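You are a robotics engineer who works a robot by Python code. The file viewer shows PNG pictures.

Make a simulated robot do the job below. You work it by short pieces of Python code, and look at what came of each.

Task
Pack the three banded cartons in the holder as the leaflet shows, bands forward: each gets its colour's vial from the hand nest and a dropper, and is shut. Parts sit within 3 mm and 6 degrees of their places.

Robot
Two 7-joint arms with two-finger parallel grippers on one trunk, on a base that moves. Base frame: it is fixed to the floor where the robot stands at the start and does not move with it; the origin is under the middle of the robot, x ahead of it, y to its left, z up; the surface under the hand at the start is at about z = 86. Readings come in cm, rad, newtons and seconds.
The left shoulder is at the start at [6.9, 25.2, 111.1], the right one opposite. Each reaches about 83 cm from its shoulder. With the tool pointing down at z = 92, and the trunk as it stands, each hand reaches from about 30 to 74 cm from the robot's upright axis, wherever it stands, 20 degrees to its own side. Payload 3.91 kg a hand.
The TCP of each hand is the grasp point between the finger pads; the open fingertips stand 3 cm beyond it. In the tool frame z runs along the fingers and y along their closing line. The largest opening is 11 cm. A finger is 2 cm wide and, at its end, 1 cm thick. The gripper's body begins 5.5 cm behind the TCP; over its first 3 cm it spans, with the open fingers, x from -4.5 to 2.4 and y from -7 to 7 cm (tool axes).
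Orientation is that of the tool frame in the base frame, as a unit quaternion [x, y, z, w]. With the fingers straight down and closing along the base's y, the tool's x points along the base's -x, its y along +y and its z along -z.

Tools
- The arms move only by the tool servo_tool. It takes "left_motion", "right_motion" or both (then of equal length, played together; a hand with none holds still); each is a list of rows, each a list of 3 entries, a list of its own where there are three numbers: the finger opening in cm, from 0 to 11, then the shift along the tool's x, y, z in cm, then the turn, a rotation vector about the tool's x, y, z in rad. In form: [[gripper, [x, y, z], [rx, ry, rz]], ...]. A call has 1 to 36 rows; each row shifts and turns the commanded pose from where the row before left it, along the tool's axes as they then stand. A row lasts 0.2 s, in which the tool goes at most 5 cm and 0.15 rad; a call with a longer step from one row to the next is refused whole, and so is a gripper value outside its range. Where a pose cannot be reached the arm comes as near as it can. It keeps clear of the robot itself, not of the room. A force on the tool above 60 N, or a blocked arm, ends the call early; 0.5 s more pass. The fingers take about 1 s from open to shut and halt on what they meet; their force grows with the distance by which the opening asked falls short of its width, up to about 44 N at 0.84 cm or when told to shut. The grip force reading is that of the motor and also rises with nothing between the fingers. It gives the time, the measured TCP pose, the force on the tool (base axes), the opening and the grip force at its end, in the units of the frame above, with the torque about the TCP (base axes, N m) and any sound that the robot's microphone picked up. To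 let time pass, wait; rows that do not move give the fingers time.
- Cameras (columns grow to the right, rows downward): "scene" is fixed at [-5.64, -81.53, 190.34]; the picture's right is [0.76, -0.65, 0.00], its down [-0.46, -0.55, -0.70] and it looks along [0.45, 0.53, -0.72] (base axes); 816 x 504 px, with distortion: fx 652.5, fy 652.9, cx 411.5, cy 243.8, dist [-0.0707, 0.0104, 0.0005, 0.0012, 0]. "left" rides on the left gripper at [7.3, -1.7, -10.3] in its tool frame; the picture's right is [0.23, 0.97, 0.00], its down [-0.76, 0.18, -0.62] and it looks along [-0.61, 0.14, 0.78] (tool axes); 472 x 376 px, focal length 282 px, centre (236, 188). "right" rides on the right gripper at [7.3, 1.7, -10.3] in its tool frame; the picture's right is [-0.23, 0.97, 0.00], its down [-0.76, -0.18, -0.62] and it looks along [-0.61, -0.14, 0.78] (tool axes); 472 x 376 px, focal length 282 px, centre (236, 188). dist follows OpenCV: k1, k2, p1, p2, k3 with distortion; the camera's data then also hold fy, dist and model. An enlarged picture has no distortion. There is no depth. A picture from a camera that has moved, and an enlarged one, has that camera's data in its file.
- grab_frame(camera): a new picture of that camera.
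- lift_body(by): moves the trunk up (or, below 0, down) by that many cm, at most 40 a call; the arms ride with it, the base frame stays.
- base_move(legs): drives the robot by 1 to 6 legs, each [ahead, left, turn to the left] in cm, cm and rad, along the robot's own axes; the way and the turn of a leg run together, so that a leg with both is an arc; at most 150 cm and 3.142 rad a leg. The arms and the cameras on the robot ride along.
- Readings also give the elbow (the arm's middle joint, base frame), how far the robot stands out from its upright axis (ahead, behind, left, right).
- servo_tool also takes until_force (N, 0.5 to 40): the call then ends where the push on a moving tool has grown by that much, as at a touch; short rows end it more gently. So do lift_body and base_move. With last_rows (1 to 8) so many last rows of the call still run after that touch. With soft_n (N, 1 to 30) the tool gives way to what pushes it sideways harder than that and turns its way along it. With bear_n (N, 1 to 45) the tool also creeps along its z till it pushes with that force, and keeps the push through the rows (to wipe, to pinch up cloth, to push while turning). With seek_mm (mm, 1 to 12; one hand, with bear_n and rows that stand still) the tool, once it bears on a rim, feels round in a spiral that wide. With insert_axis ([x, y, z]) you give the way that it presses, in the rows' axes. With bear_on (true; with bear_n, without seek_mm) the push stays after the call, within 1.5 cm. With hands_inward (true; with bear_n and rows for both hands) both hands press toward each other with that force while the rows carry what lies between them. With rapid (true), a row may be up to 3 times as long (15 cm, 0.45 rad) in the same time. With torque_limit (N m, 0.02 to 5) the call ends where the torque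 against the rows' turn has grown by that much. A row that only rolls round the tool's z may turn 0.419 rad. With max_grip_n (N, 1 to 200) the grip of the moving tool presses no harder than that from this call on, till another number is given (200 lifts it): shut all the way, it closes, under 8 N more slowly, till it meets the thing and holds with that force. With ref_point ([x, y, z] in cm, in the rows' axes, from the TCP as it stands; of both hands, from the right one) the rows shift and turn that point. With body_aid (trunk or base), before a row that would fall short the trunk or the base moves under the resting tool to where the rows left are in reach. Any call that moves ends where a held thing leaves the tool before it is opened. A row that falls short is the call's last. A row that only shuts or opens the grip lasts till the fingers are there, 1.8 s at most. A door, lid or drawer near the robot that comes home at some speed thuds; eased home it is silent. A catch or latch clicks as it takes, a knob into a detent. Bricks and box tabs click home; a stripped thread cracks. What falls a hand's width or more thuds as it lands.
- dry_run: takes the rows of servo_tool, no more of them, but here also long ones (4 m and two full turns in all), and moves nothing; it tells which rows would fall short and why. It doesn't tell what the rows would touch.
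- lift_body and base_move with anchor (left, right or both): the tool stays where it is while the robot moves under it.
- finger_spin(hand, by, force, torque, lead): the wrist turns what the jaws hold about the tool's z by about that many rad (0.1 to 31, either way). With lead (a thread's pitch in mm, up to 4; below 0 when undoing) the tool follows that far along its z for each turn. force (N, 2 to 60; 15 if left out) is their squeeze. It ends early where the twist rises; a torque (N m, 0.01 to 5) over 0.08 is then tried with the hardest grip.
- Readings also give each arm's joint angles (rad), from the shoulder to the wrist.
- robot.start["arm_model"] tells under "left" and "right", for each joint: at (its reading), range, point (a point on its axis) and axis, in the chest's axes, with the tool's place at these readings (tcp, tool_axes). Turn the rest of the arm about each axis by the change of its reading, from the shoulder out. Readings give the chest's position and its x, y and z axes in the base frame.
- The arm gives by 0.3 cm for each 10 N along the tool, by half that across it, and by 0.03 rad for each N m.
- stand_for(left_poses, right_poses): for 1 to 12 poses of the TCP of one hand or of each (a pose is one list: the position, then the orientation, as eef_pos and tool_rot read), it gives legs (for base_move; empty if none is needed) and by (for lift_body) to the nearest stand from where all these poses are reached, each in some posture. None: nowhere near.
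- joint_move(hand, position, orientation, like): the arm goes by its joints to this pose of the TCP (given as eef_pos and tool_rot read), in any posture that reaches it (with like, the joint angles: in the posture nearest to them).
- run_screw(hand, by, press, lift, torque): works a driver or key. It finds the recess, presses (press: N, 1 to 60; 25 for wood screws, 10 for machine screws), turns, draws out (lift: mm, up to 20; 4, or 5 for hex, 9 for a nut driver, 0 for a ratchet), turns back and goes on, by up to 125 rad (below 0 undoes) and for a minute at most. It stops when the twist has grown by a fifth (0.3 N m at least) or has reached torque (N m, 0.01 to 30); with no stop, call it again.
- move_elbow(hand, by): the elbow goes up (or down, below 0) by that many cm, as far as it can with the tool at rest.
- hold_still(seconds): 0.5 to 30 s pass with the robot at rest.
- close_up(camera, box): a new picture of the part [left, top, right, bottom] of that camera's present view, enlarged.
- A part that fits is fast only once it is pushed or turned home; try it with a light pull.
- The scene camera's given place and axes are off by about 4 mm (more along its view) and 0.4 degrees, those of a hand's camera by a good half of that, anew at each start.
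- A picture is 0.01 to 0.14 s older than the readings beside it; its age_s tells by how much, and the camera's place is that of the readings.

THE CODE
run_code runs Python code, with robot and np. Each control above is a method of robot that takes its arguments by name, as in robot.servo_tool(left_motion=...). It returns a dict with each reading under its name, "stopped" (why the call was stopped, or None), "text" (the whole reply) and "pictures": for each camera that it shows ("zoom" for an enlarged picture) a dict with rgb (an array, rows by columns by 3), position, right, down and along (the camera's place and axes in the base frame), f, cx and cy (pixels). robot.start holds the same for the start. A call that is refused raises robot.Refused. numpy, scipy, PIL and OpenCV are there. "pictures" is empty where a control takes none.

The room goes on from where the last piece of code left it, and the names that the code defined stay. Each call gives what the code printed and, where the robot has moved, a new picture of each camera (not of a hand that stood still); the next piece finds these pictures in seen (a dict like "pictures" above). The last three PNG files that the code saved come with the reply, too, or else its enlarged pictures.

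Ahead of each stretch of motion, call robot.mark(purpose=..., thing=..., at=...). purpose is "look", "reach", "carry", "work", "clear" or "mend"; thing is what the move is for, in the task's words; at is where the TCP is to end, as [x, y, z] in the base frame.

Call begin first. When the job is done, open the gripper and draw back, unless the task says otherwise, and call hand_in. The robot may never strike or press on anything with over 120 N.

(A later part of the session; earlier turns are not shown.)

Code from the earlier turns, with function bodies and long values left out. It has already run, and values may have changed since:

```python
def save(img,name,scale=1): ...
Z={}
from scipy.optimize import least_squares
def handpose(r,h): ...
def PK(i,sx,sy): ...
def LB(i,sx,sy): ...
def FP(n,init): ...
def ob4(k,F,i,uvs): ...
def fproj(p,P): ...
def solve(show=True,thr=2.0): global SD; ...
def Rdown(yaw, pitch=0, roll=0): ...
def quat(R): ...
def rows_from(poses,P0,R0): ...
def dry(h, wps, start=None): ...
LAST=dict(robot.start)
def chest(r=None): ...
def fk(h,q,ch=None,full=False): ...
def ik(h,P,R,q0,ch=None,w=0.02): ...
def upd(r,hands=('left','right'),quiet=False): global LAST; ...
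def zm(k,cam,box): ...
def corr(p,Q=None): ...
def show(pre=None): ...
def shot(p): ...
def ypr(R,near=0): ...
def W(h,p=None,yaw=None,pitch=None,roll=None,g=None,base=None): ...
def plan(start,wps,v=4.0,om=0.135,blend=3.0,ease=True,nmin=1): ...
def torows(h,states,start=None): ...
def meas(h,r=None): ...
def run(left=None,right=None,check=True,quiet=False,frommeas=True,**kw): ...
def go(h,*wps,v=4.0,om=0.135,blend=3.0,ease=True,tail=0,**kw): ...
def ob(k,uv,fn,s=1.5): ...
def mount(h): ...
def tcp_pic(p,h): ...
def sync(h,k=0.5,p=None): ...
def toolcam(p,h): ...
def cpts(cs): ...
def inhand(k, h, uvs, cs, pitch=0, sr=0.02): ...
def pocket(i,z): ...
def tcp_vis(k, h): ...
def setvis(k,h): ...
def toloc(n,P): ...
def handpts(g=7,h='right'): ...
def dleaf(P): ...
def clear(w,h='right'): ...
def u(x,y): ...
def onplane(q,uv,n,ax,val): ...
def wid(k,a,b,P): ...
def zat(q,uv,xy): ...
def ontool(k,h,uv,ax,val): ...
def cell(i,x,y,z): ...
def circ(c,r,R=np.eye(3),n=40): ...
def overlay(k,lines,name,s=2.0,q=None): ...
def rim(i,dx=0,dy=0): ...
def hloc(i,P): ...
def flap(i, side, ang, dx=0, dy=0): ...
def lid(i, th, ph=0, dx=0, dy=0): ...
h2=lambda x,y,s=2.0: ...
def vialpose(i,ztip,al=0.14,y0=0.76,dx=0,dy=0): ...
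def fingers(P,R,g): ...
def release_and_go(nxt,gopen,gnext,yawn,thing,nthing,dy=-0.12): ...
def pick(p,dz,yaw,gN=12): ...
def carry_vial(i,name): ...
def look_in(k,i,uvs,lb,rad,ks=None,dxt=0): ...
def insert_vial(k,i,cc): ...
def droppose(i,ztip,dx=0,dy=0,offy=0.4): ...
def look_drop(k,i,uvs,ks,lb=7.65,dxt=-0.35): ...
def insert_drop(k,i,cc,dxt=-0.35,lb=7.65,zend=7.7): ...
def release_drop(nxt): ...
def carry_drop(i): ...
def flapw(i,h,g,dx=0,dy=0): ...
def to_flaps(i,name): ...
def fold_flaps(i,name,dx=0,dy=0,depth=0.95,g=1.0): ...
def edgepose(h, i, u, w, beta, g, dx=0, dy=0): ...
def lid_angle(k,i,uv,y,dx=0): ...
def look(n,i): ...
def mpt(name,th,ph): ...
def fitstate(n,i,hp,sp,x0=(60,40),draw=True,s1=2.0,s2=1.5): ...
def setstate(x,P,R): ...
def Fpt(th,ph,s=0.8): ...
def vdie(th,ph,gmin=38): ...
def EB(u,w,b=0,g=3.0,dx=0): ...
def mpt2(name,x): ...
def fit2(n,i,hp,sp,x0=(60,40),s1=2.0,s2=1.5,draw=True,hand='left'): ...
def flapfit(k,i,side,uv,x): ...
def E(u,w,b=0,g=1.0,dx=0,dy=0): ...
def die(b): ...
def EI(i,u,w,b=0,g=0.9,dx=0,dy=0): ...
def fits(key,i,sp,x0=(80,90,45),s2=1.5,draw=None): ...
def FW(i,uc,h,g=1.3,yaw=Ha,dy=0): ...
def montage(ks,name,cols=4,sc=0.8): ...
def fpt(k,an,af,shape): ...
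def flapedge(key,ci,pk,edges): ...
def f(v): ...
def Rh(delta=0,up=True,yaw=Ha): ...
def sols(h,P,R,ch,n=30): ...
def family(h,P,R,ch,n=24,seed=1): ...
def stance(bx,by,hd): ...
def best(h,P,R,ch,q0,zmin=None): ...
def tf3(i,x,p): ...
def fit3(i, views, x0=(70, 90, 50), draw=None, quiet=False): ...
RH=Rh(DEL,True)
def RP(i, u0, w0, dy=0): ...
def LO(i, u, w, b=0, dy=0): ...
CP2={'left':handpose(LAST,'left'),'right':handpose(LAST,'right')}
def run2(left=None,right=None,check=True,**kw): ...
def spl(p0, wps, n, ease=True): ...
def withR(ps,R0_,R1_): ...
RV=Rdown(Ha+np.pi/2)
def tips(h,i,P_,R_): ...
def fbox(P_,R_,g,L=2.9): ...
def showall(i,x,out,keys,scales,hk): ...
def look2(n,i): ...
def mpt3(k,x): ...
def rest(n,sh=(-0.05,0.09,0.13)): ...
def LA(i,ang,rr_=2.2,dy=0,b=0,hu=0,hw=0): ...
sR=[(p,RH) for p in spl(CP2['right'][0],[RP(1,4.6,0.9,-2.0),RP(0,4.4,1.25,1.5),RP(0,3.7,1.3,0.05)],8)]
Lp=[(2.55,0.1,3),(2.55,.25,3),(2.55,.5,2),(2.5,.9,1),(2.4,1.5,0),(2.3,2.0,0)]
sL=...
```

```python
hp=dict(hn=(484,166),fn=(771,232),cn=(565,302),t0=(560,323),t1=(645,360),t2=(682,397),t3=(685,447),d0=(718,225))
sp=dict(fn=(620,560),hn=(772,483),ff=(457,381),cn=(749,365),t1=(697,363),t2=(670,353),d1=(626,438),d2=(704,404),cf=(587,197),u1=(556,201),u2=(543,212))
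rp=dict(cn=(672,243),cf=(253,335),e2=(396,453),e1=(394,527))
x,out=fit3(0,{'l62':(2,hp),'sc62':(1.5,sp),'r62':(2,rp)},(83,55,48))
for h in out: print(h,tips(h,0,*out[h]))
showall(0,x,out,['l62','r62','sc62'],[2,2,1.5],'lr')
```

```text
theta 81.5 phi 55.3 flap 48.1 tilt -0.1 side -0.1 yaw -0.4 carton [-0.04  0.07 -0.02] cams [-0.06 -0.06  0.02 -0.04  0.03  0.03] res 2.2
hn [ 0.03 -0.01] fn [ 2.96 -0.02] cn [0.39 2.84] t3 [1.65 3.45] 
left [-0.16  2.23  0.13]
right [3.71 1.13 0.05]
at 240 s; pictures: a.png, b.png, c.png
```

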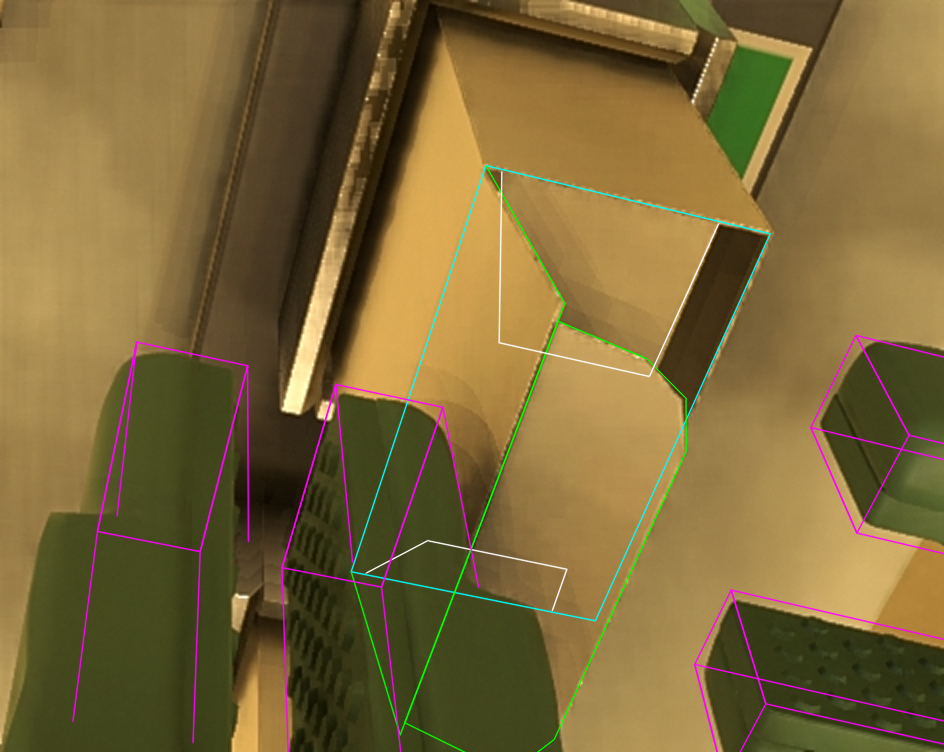

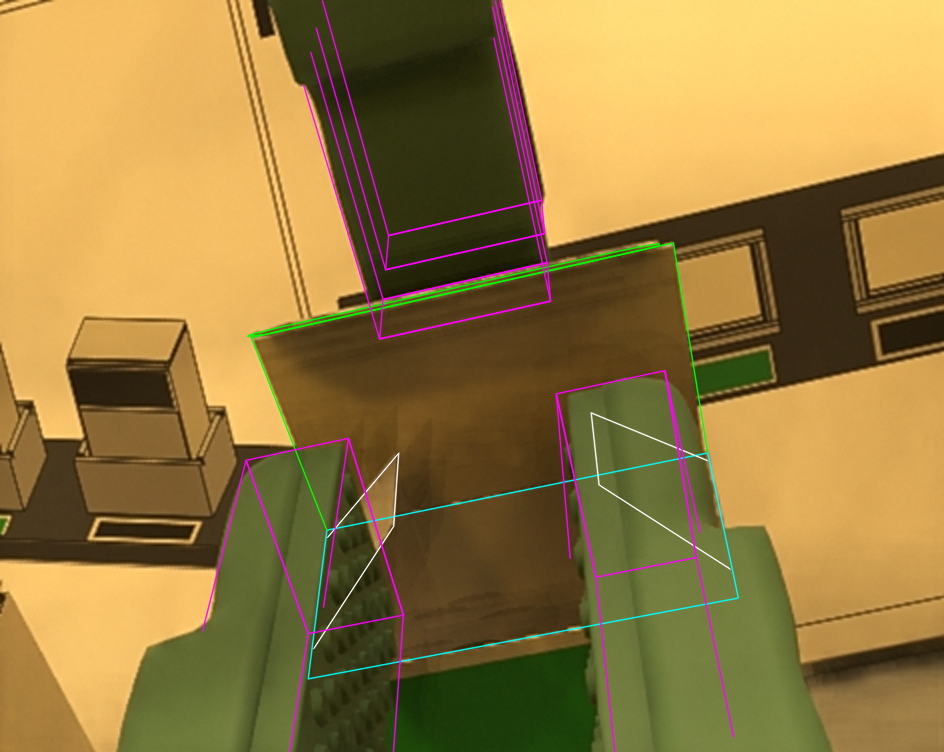

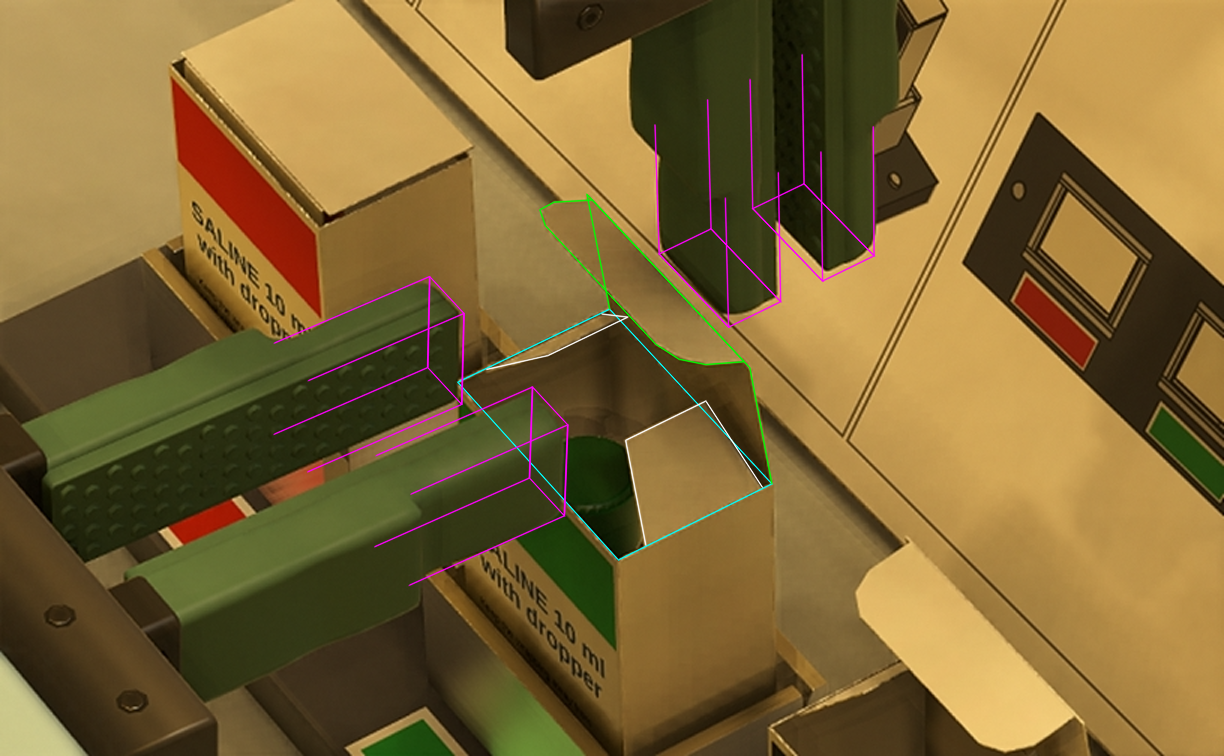

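```python
CP2['left']=out['left'];CP2['right']=(RP(0,3.78,1.17,0.12),out['right'][1])
def lid_over(i,dy,hu,w_in=1.28,pre=None):
    Rp=[(3.2,w_in),(2.5,w_in),(1.9,w_in),(1.6,w_in-.08),(1.5,0.85),(1.5,0.5),(1.5,0.25),(1.5,0.15),(1.5,.15),(1.5,.15),(1.6,.15),(1.83,.15),(2.03,.15),(2.23,.15),(2.55,.15),(3.0,.15),(3.45,.17),(3.85,.35),(4.1,.75),(4.1,1.25),(3.9,1.7),(3.6,1.75)]
    Lt=pre or [94,93,92,91,89,87,85,82]
    Lt=Lt+[75,67,61,56.5,53,51,49.5,49,48.5,46,42,38,35.5,35]
    return [LA(i,t,2.22,dy,0,hu) for t in Lt],[(RP(i,u+hu,w,dy),RH) for u,w in Rp]
sL,sR=lid_over(0,0.07,0.03)
robot.mark(purpose='work',thing='side flaps and lid of the green carton',at=sL[-1][0].tolist())
r=run2(left=sL,right=sR)
look2(63,0)
```

```text
stopped: None t 245.0 rows 22 []
left read-cmd [ 0.12 -0.08  0.06] [0.   0.   0.01] F [0.3, 0.0, 0.8] g 0.81 q [2.299, 0.246, -1.707, 1.351, -1.34, 1.546, -0.414]
right read-cmd [-0.05 -0.2   0.02] [ 0.01  0.   -0.01] F [0.1, 0.2, 0.2] g 1.97 q [1.796, 0.134, -1.733, 2.025, -0.246, -1.854, -1.487]
left pic [1.72 1.15 0.06] right pic [ 3.64  1.71 -0.12]
at 246 s; pictures: scene, right, left, a.png, b.png, c.png
```

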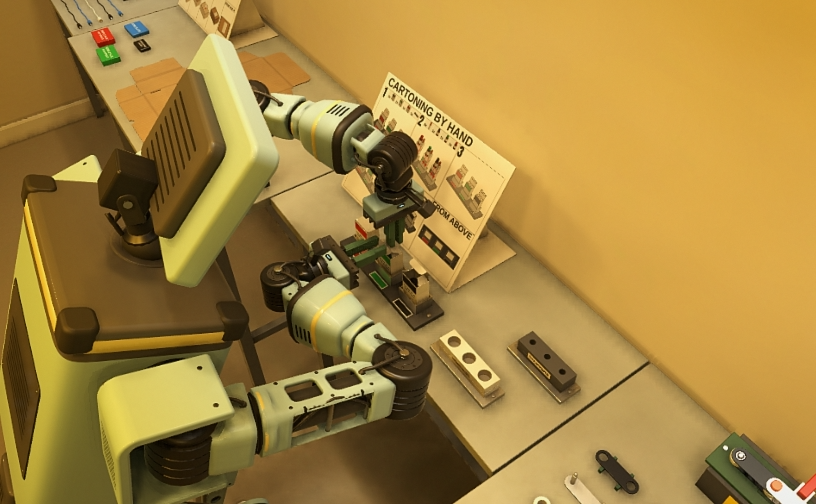

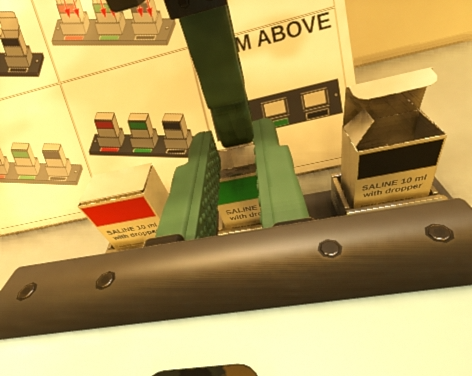

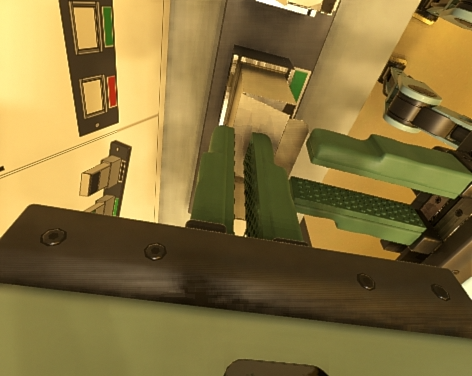

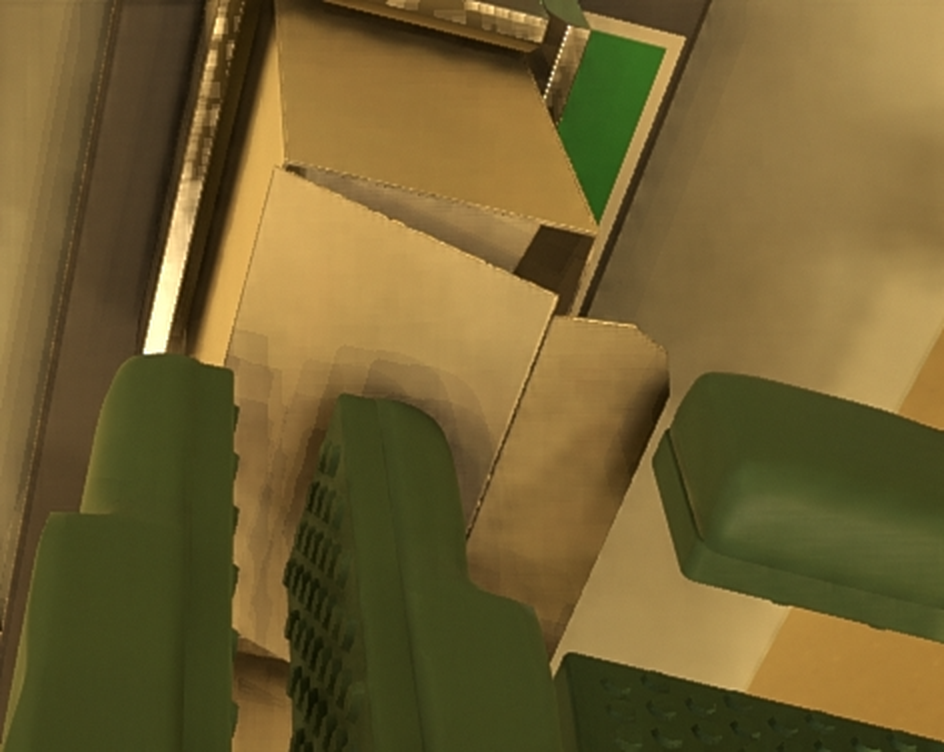

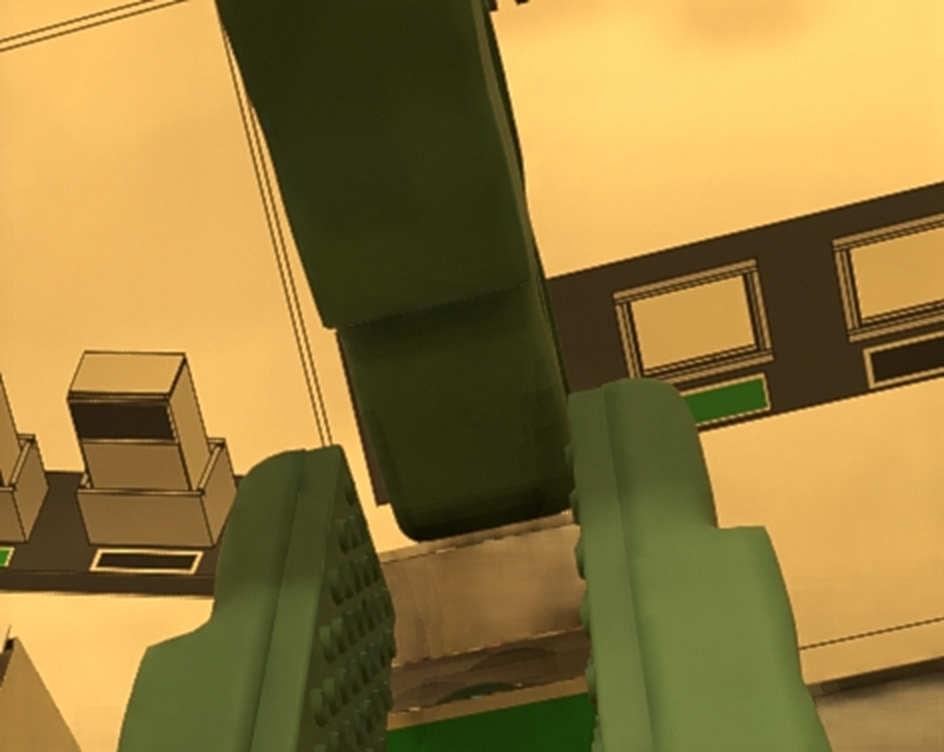

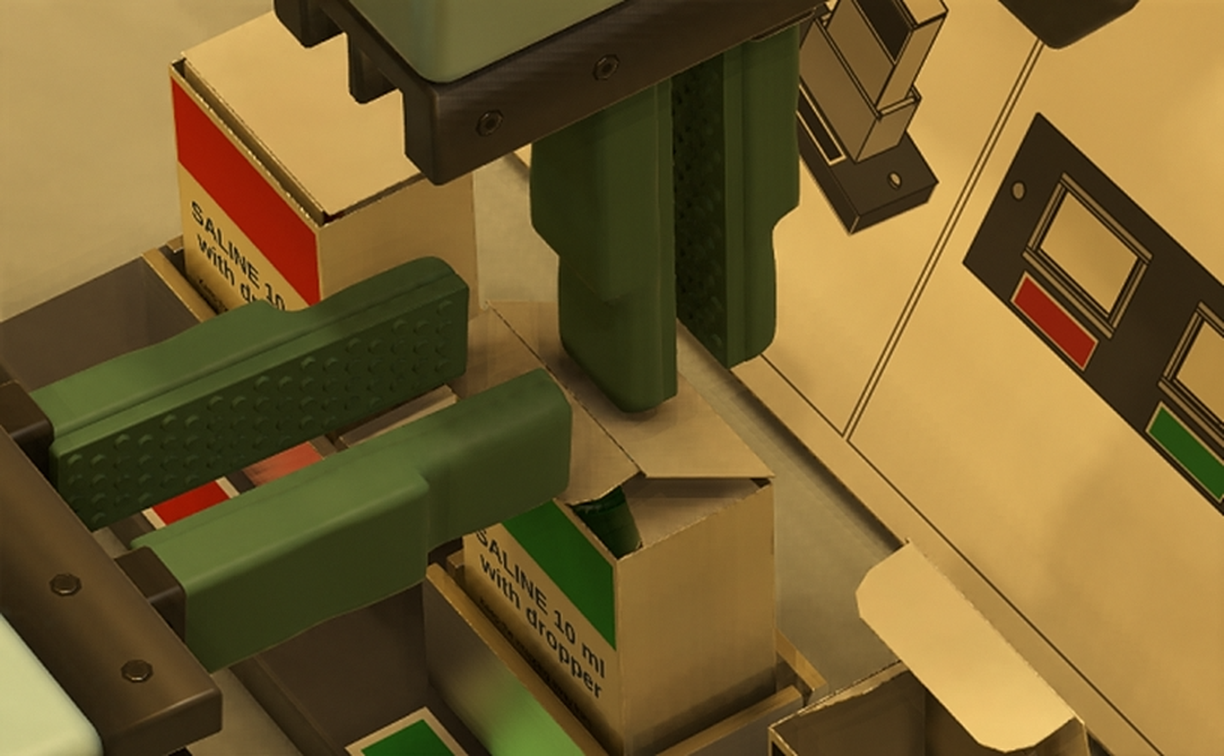

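```python
hp=dict(hn=(286,162),fn=(598,232),cn=(557,296),t0=(552,316),t1=(636,325),t2=(668,356),t3=(669,395),d0=(540,226),ln=(275,167))
sp=dict(fn=(620,560),hn=(773,483),cn=(643,476),t1=(601,497),t2=(575,503),cf=(486,302),ln=(775,477))
x,out=fit3(0,{'l63':(2,hp),'sc63':(1.5,sp)},(34,48,80))
def fitR(n,x,lp,sps):
    P_,R_=tcp_vis('r%d'%n,'right');g=LAST['right_gripper_width']+0.1
    ql=dict(corr(Z['l%d'%n]));ql['position']=ql['position']+x[12:15];qs=corr(Z['sc%d'%n])
    loc_={'fb':[-1,-g/2,3],'ft':[1,-g/2,3],'nt':[1,g/2,3]}
    def f(d):
        return np.r_[np.concatenate([fproj(ql,P_+d+R_@loc_[k])-h2(*uv,2) for k,uv in lp.items()]+[(fproj(qs,P_+d+R_@loc_[k])-h2(*uv,1.5))/2 for k,uv in sps.items()]),(d-[-0.07,0.1,0.08])/0.08]
    s=least_squares(f,np.zeros(3));print('right shift',s.x.round(2),s.fun.round(1));return P_+s.x,R_
out['right']=fitR(63,x,dict(fb=(566,651)),dict(ft=(469,287),fb=(467,375)))
for h in out: print(h,tips(h,0,*out[h]))
showall(0,x,out,['l63','sc63'],[2,1.5],'l')
```

```text
theta 32.6 phi 46.5 flap 80.0 tilt 0.7 side -0.0 yaw 0.3 carton [-0.04  0.03 -0.01] cams [-0.11  0.01  0.05] res 2.3
hn [ 0.01 -0.03] fn [2.94 0.  ] cn [2.38 1.62] t3 [3.74 1.3 ] 
right shift [0.01 0.08 0.05] [ 0.2 -0.3 -0.1 -1.  -0.7  0.2  1.  -0.2 -0.3]
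left [1.83 1.2  0.06]
right [ 3.64  1.76 -0.03]
at 246 s; pictures: a.png, b.png
```

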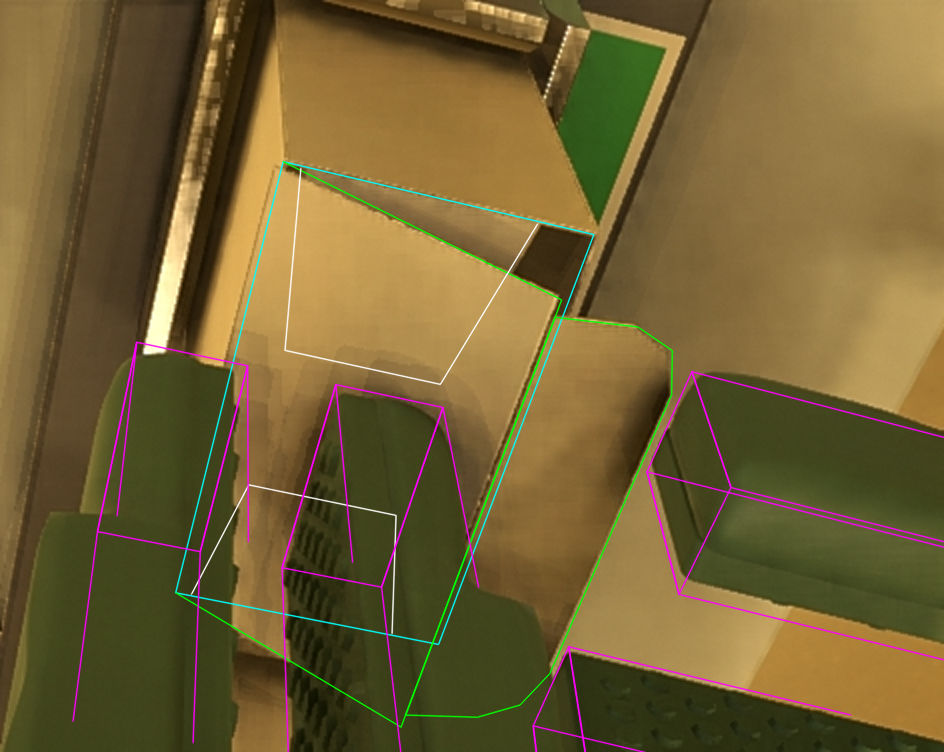

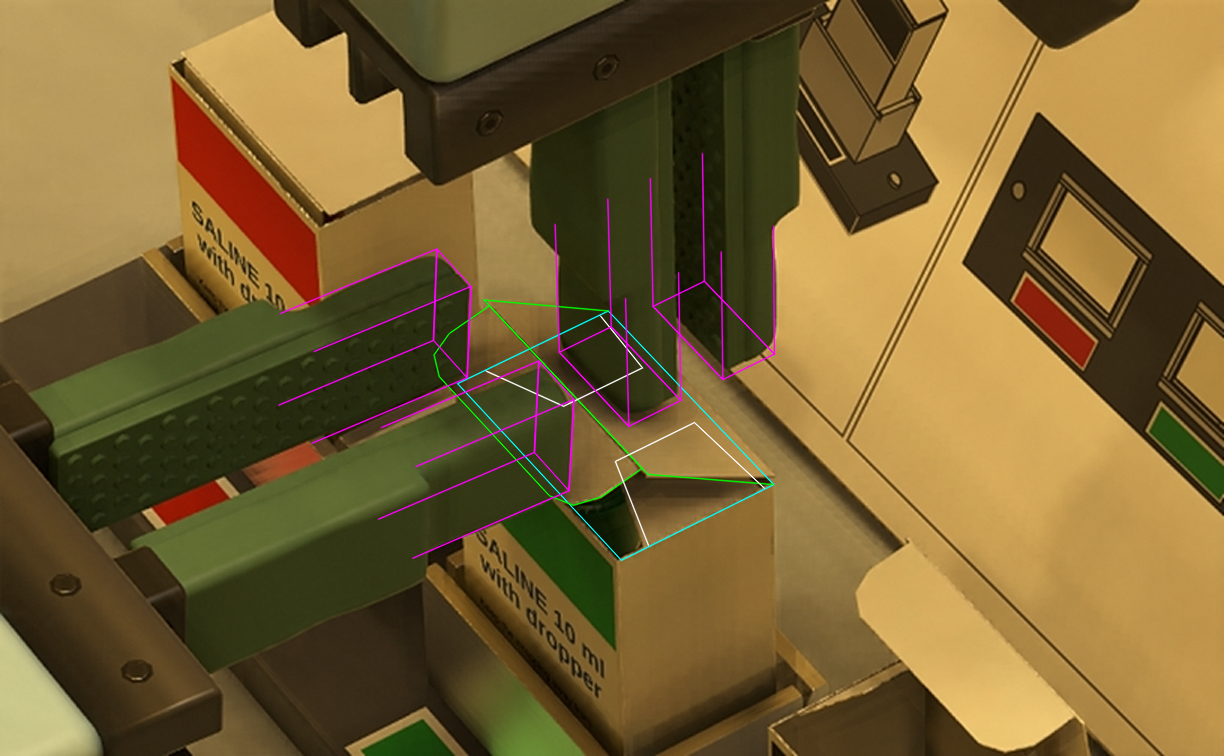

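```python
CP2.update(out)
Rp=[(3.48,1.38),(3.32,1.06),(3.12,0.82),(2.92,0.65),(2.76,0.53),(2.65,0.47)]
sR=[(RP(0,u,w,0.05),RH) for u,w in Rp]
robot.mark(purpose='work',thing='tuck flap of the green carton',at=sR[-1][0].tolist())
r=run2(right=sR+sR[-1:])
look2(64,0)
```

```text
stopped: None t 247.0 rows 7 ['heard: thud']
right read-cmd [-0.01  0.03  0.16] [-0.01  0.   -0.  ] F [0.0, 0.9, 0.0] g 1.97 q [1.796, 0.129, -1.765, 1.976, -0.25, -1.819, -1.459]
left pic [1.72 1.16 0.05] right pic [2.6  0.33 0.06]
at 247 s; pictures: scene, right, a.png, b.png, c.png
```

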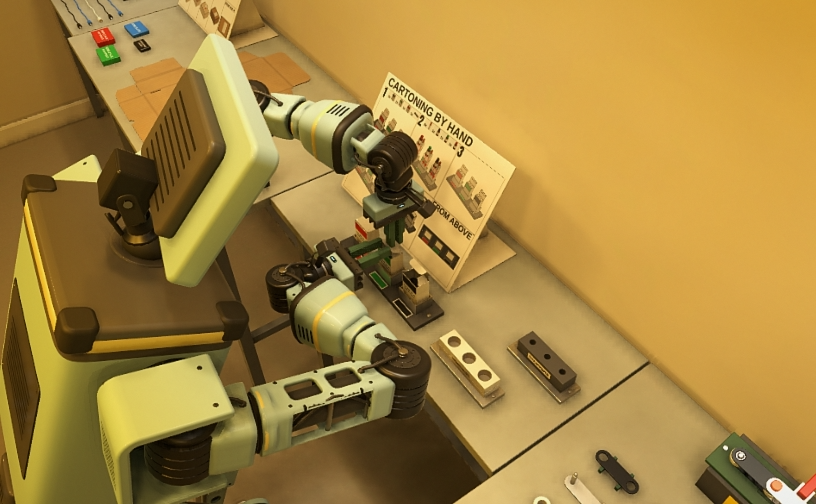

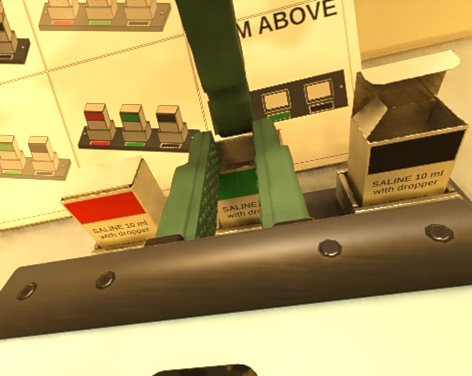

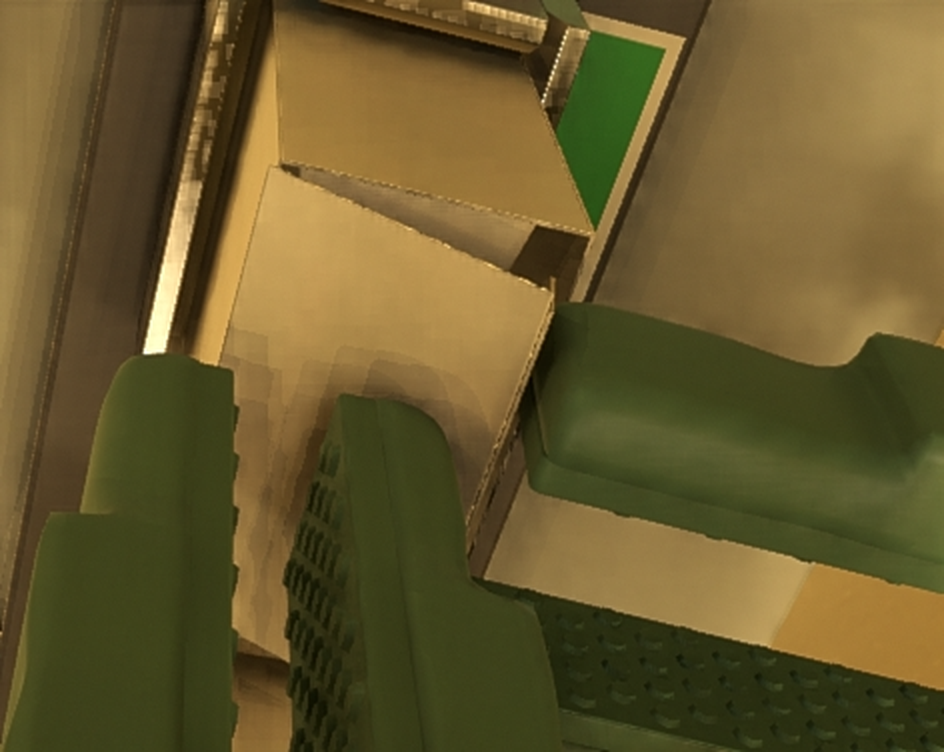

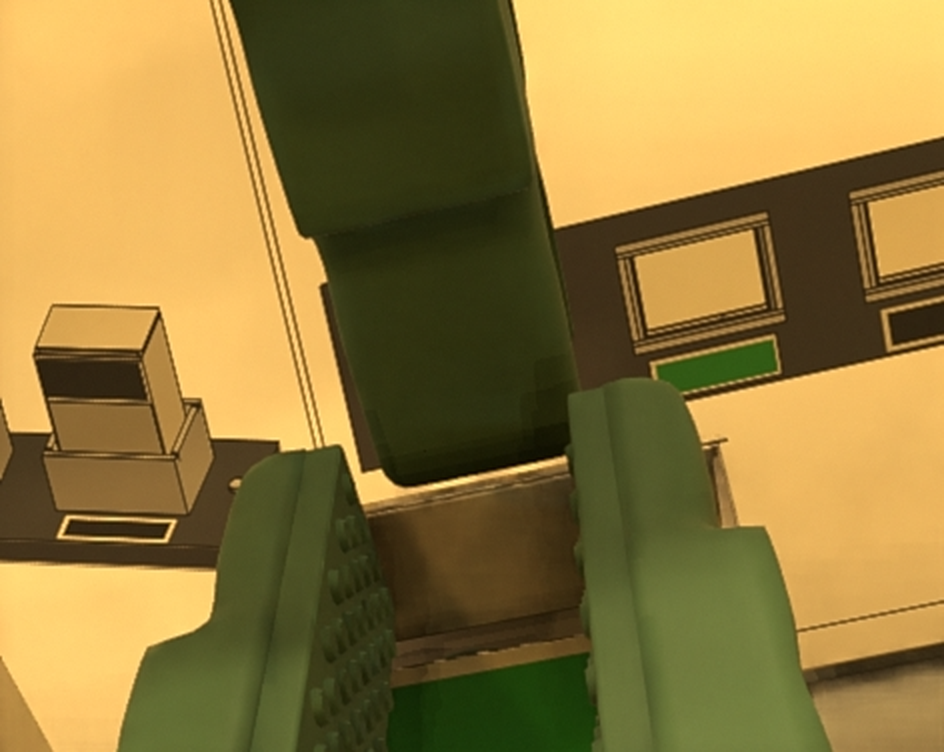

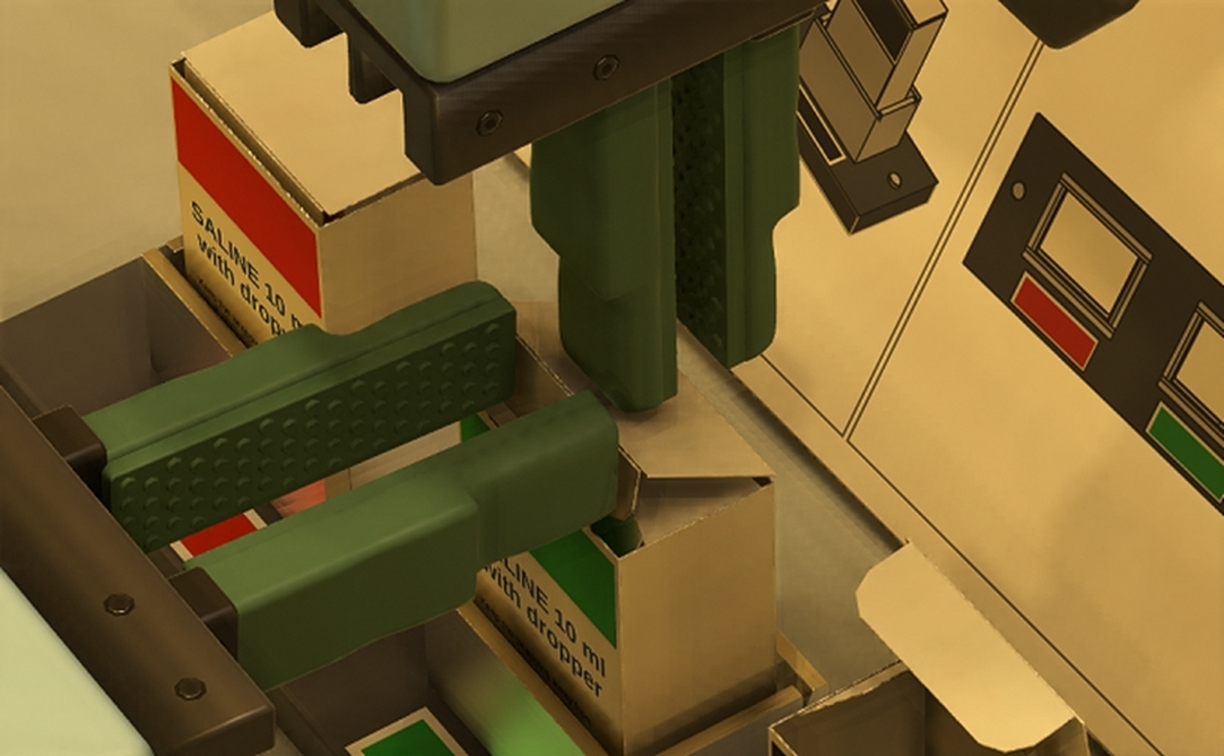

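```python
def tuck_in(i,dy,u0,w0,hu=0):
    Rp=[(u0,w0),(u0+.02,w0-.02),(u0+.05,w0-.02),(u0+.09,w0-.02),(u0+.22,w0),(u0+.67,w0+.08),(u0+1.15,w0+.18),(u0+1.55,w0+.25)]
    Lt=[(31,2.2),(28.5,2.2),(25.5,2.2),(23,2.2),(21,2.22),(19,2.26),(17,2.3),(15,2.35)]
    return [LA(i,t,r_,dy,0,hu) for t,r_ in Lt],[(RP(i,u,w,dy),RH) for u,w in Rp]
sL,sR=tuck_in(0,0.05,2.65,0.47)
robot.mark(purpose='work',thing='lid of the green carton',at=sL[-1][0].tolist())
r=run2(left=sL,right=sR,until_force=4)
look2(65,0)
```

```text
stopped: None t 249.0 rows 8 []
left read-cmd [0.06 0.1  0.15] [ 0. -0. -0.] F [0.5, 0.5, -0.3] g 0.81 q [2.292, 0.26, -1.71, 1.386, -1.353, 1.527, -0.401]
right read-cmd [ 0.02 -0.11 -0.21] [-0.01 -0.   -0.  ] F [0.2, -0.5, 0.5] g 1.97 q [1.791, 0.127, -1.768, 2.021, -0.258, -1.866, -1.47]
left pic [2.16 0.7  0.31] right pic [ 4.09  0.67 -0.08]
at 249 s; pictures: scene, right, left, a.png, b.png, c.png
```

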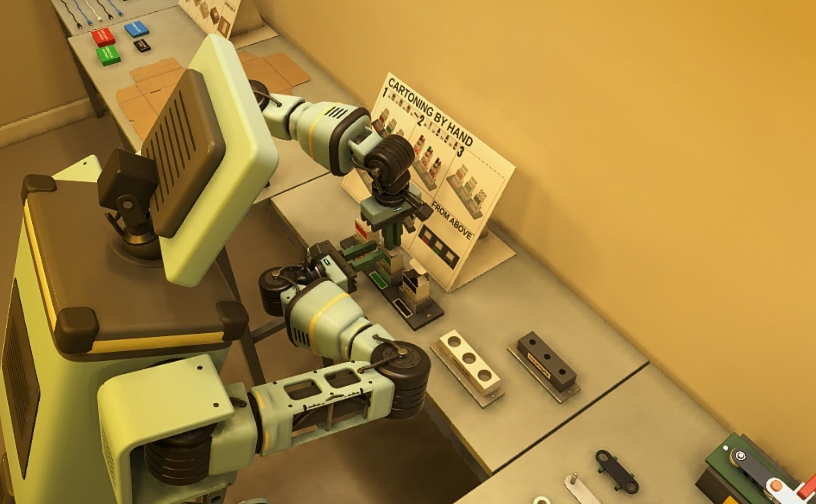

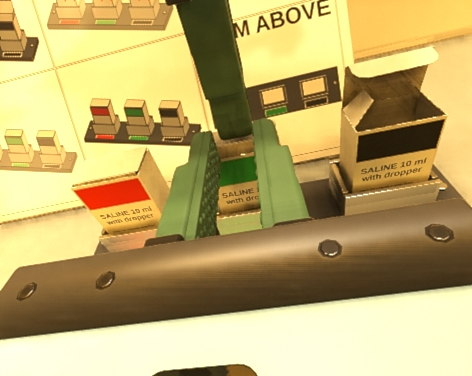

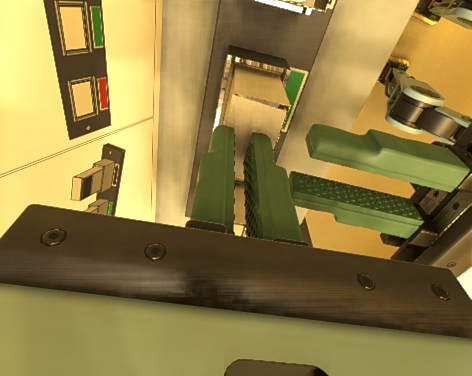

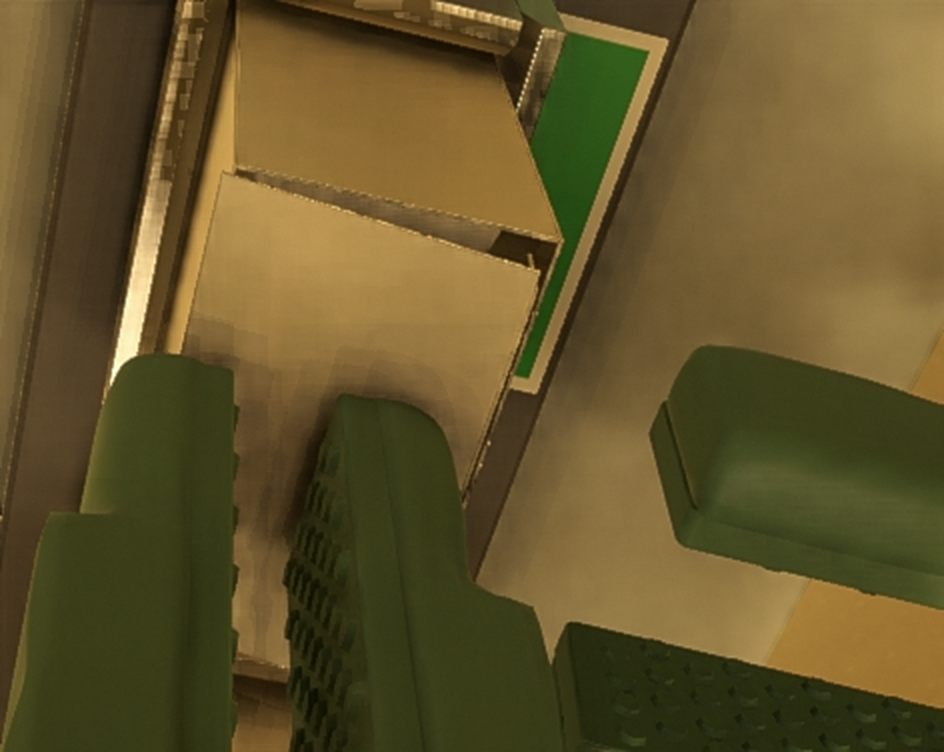

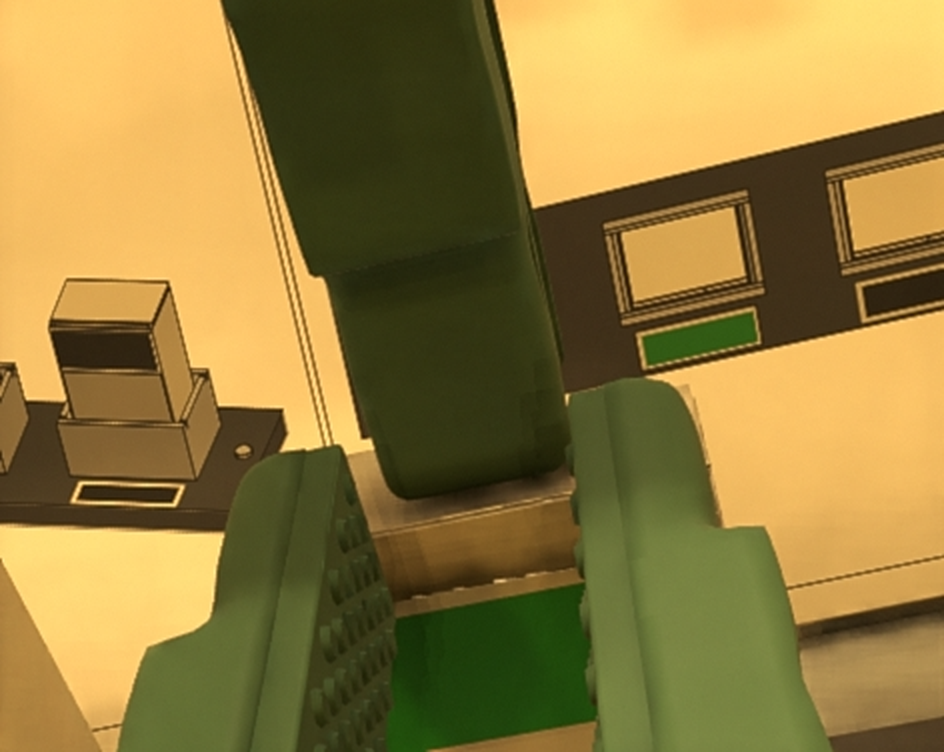

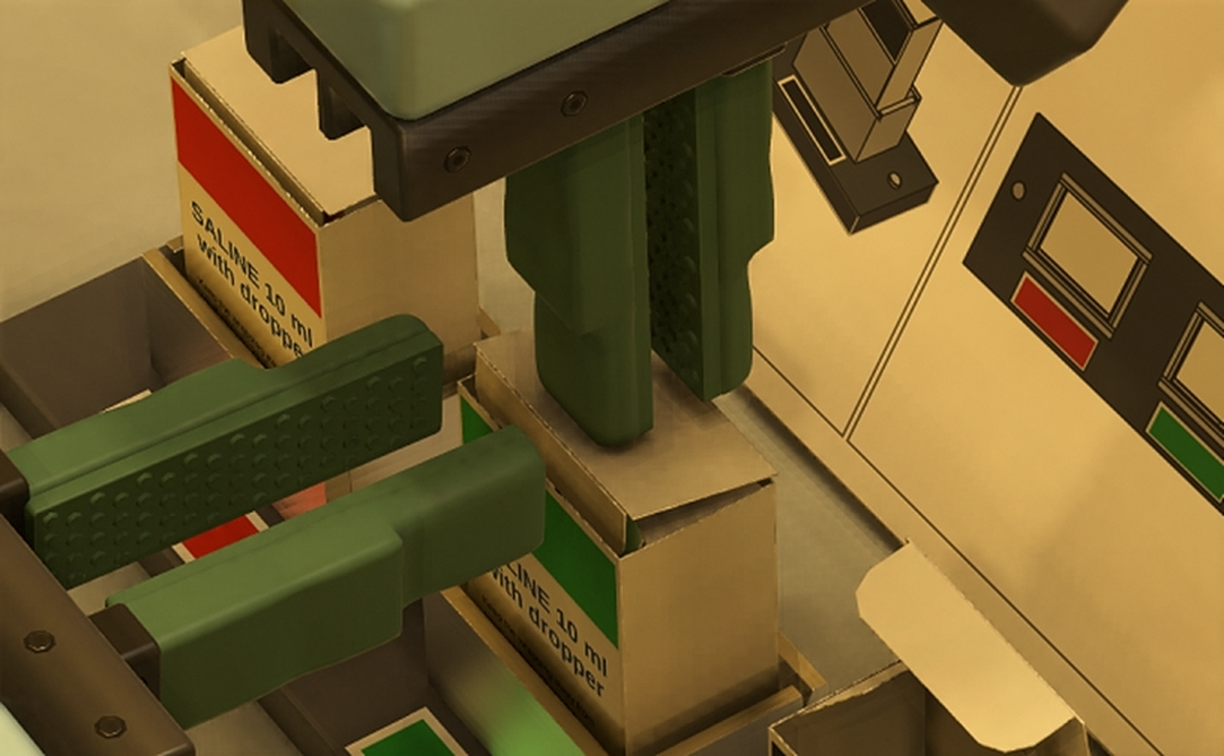

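```python
def home(i,dy,end=-0.05):
    Lp=[(2.38,.46,1),(2.47,.3,2),(2.54,.16,3),(2.58,.05,3),(2.58,end+.05,3),(2.58,end,3)]
    s=[LO(i,u,w,b,dy) for u,w,b in Lp];return s+s[-1:]*3
sL=home(0,0.0,-0.11)
sR=[(p,RH) for p in spl(CP2['right'][0],[RP(0,4.6,0.9,-2.0),RP(-1,4.4,1.35,1.5),RP(-1,3.7,1.4,0.05)],8)]
robot.mark(purpose='work',thing='lid of the green carton',at=sL[-1][0].tolist())
r=run2(left=sL,right=sR)
look2(66,0)
```

```text
stopped: None t 251.0 rows 9 ['heard: thud']
left read-cmd [ 0.14 -0.09  0.24] [-0.01  0.   -0.01] F [-0.1, -0.2, 2.6] g 0.81 q [2.3, 0.276, -1.738, 1.454, -1.386, 1.47, -0.354]
right read-cmd [ 0.01  0.   -0.08] [-0.  0. -0.] F [0.0, 0.0, 0.4] g 1.97 q [1.822, 0.412, -1.787, 2.218, -0.281, -1.78, -1.45]
left pic [ 2.5   0.07 -0.  ] right pic [ 3.43  1.5  -8.95]
at 251 s; pictures: scene, right, left, a.png, b.png, c.png
```

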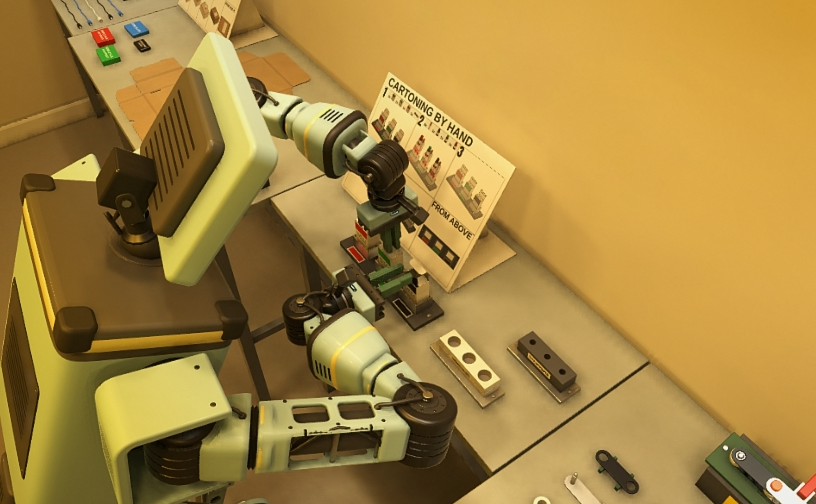

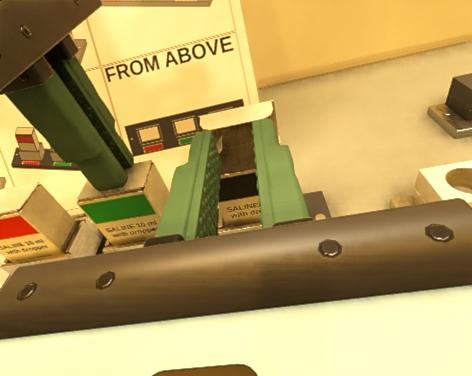

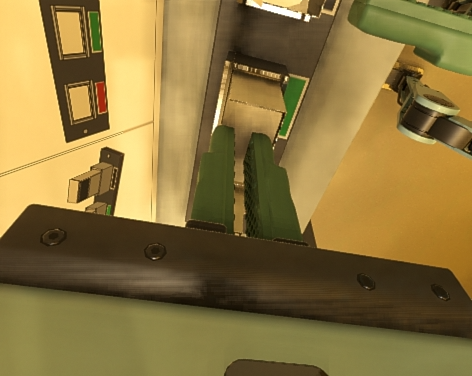

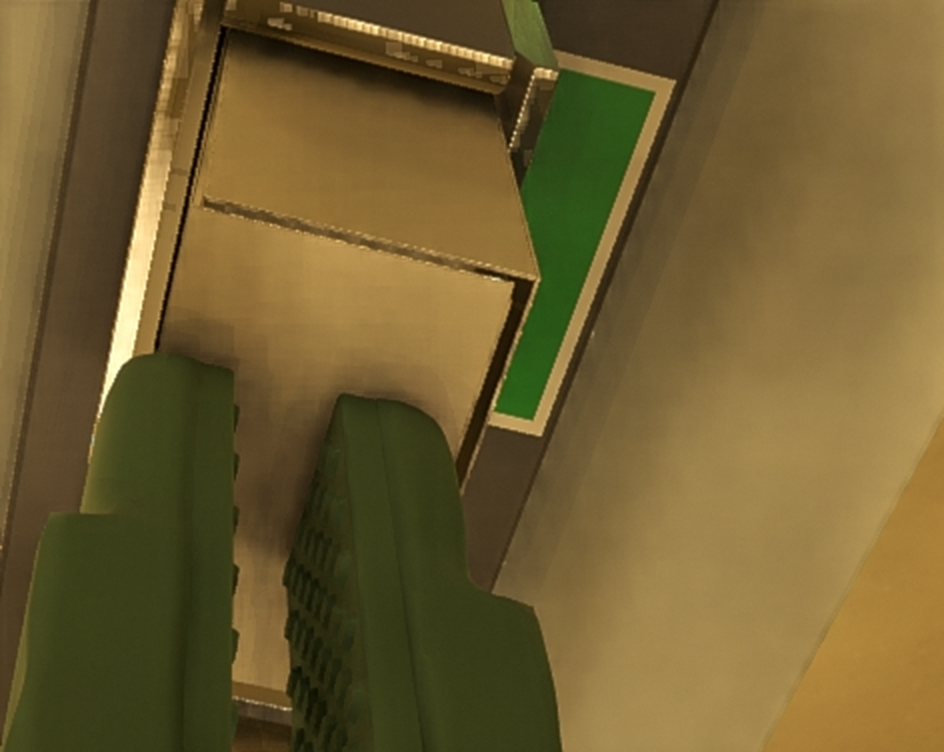

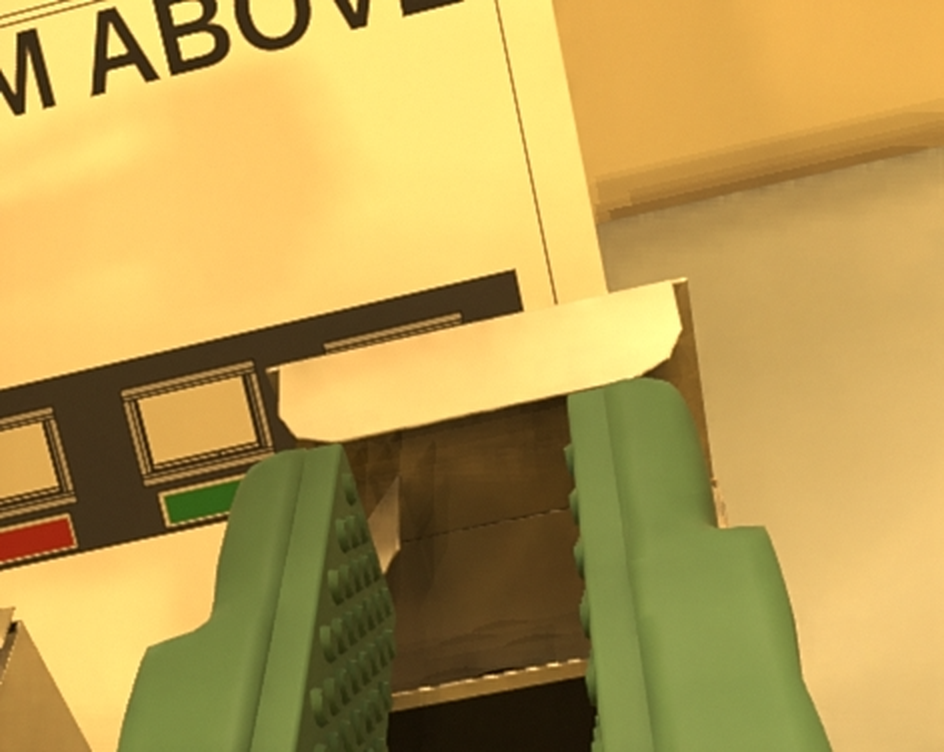

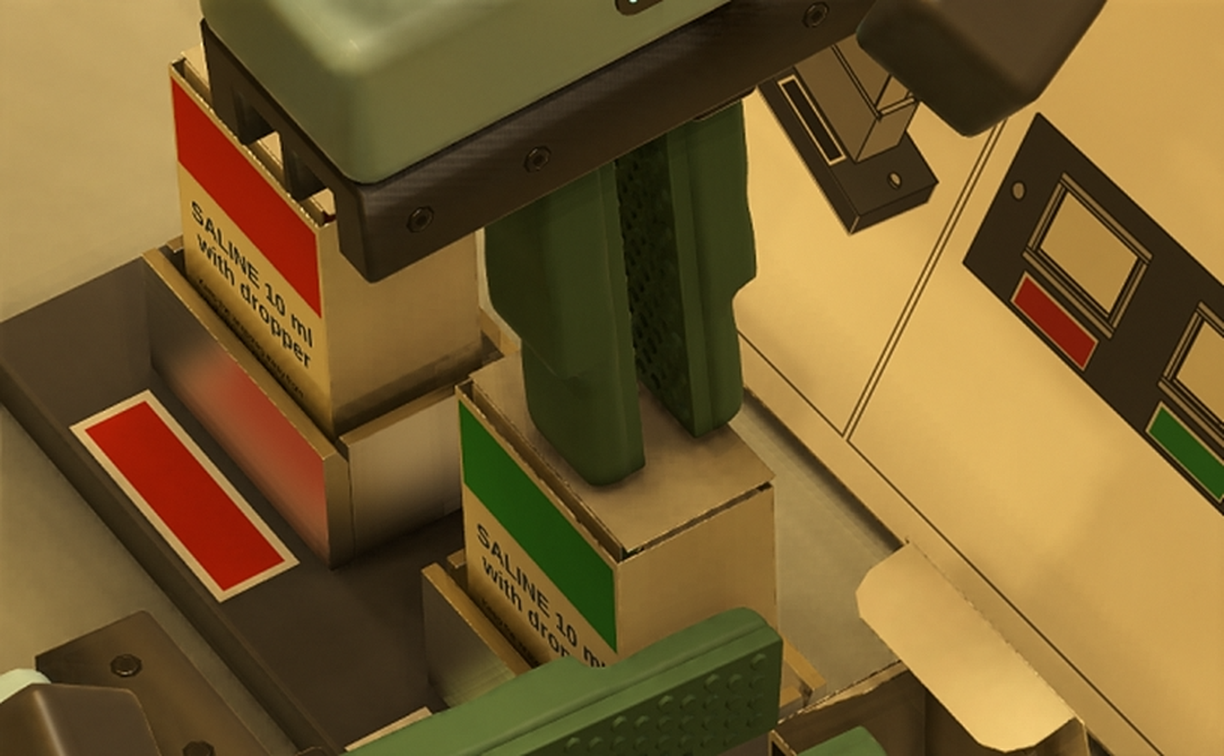

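```python
s0=[LO(0,2.58,0.1,3),LO(0,2.58,0.3,3),LO(0,2.5,0.7,2)]
sL=s0+withR(spl(s0[-1][0],[LO(0,1.9,1.9,0,-1.0)[0],LO(0,-0.1,2.25,0,-4.0)[0],LO(-1,-0.5,2.25,0,3.0)[0],LO(-1,-0.45,2.25,0,0.0)[0]],8),s0[-1][1],RV)
robot.mark(purpose='reach',thing='lid of the black carton',at=sL[-1][0].tolist())
r=run2(left=sL)
look2(67,-1)
```

```text
stopped: None t 253.5 rows 11 []
left read-cmd [-0.04 -0.19  0.08] [-0. -0. -0.] F [0.3, 0.3, -1.0] g 0.81 q [2.276, -0.077, -1.695, 0.913, -1.328, 1.583, -0.529]
left pic [-0.41  2.39 -0.01] right pic [3.43 1.5  0.07]
at 253 s; pictures: scene, left, a.png, b.png, c.png
```

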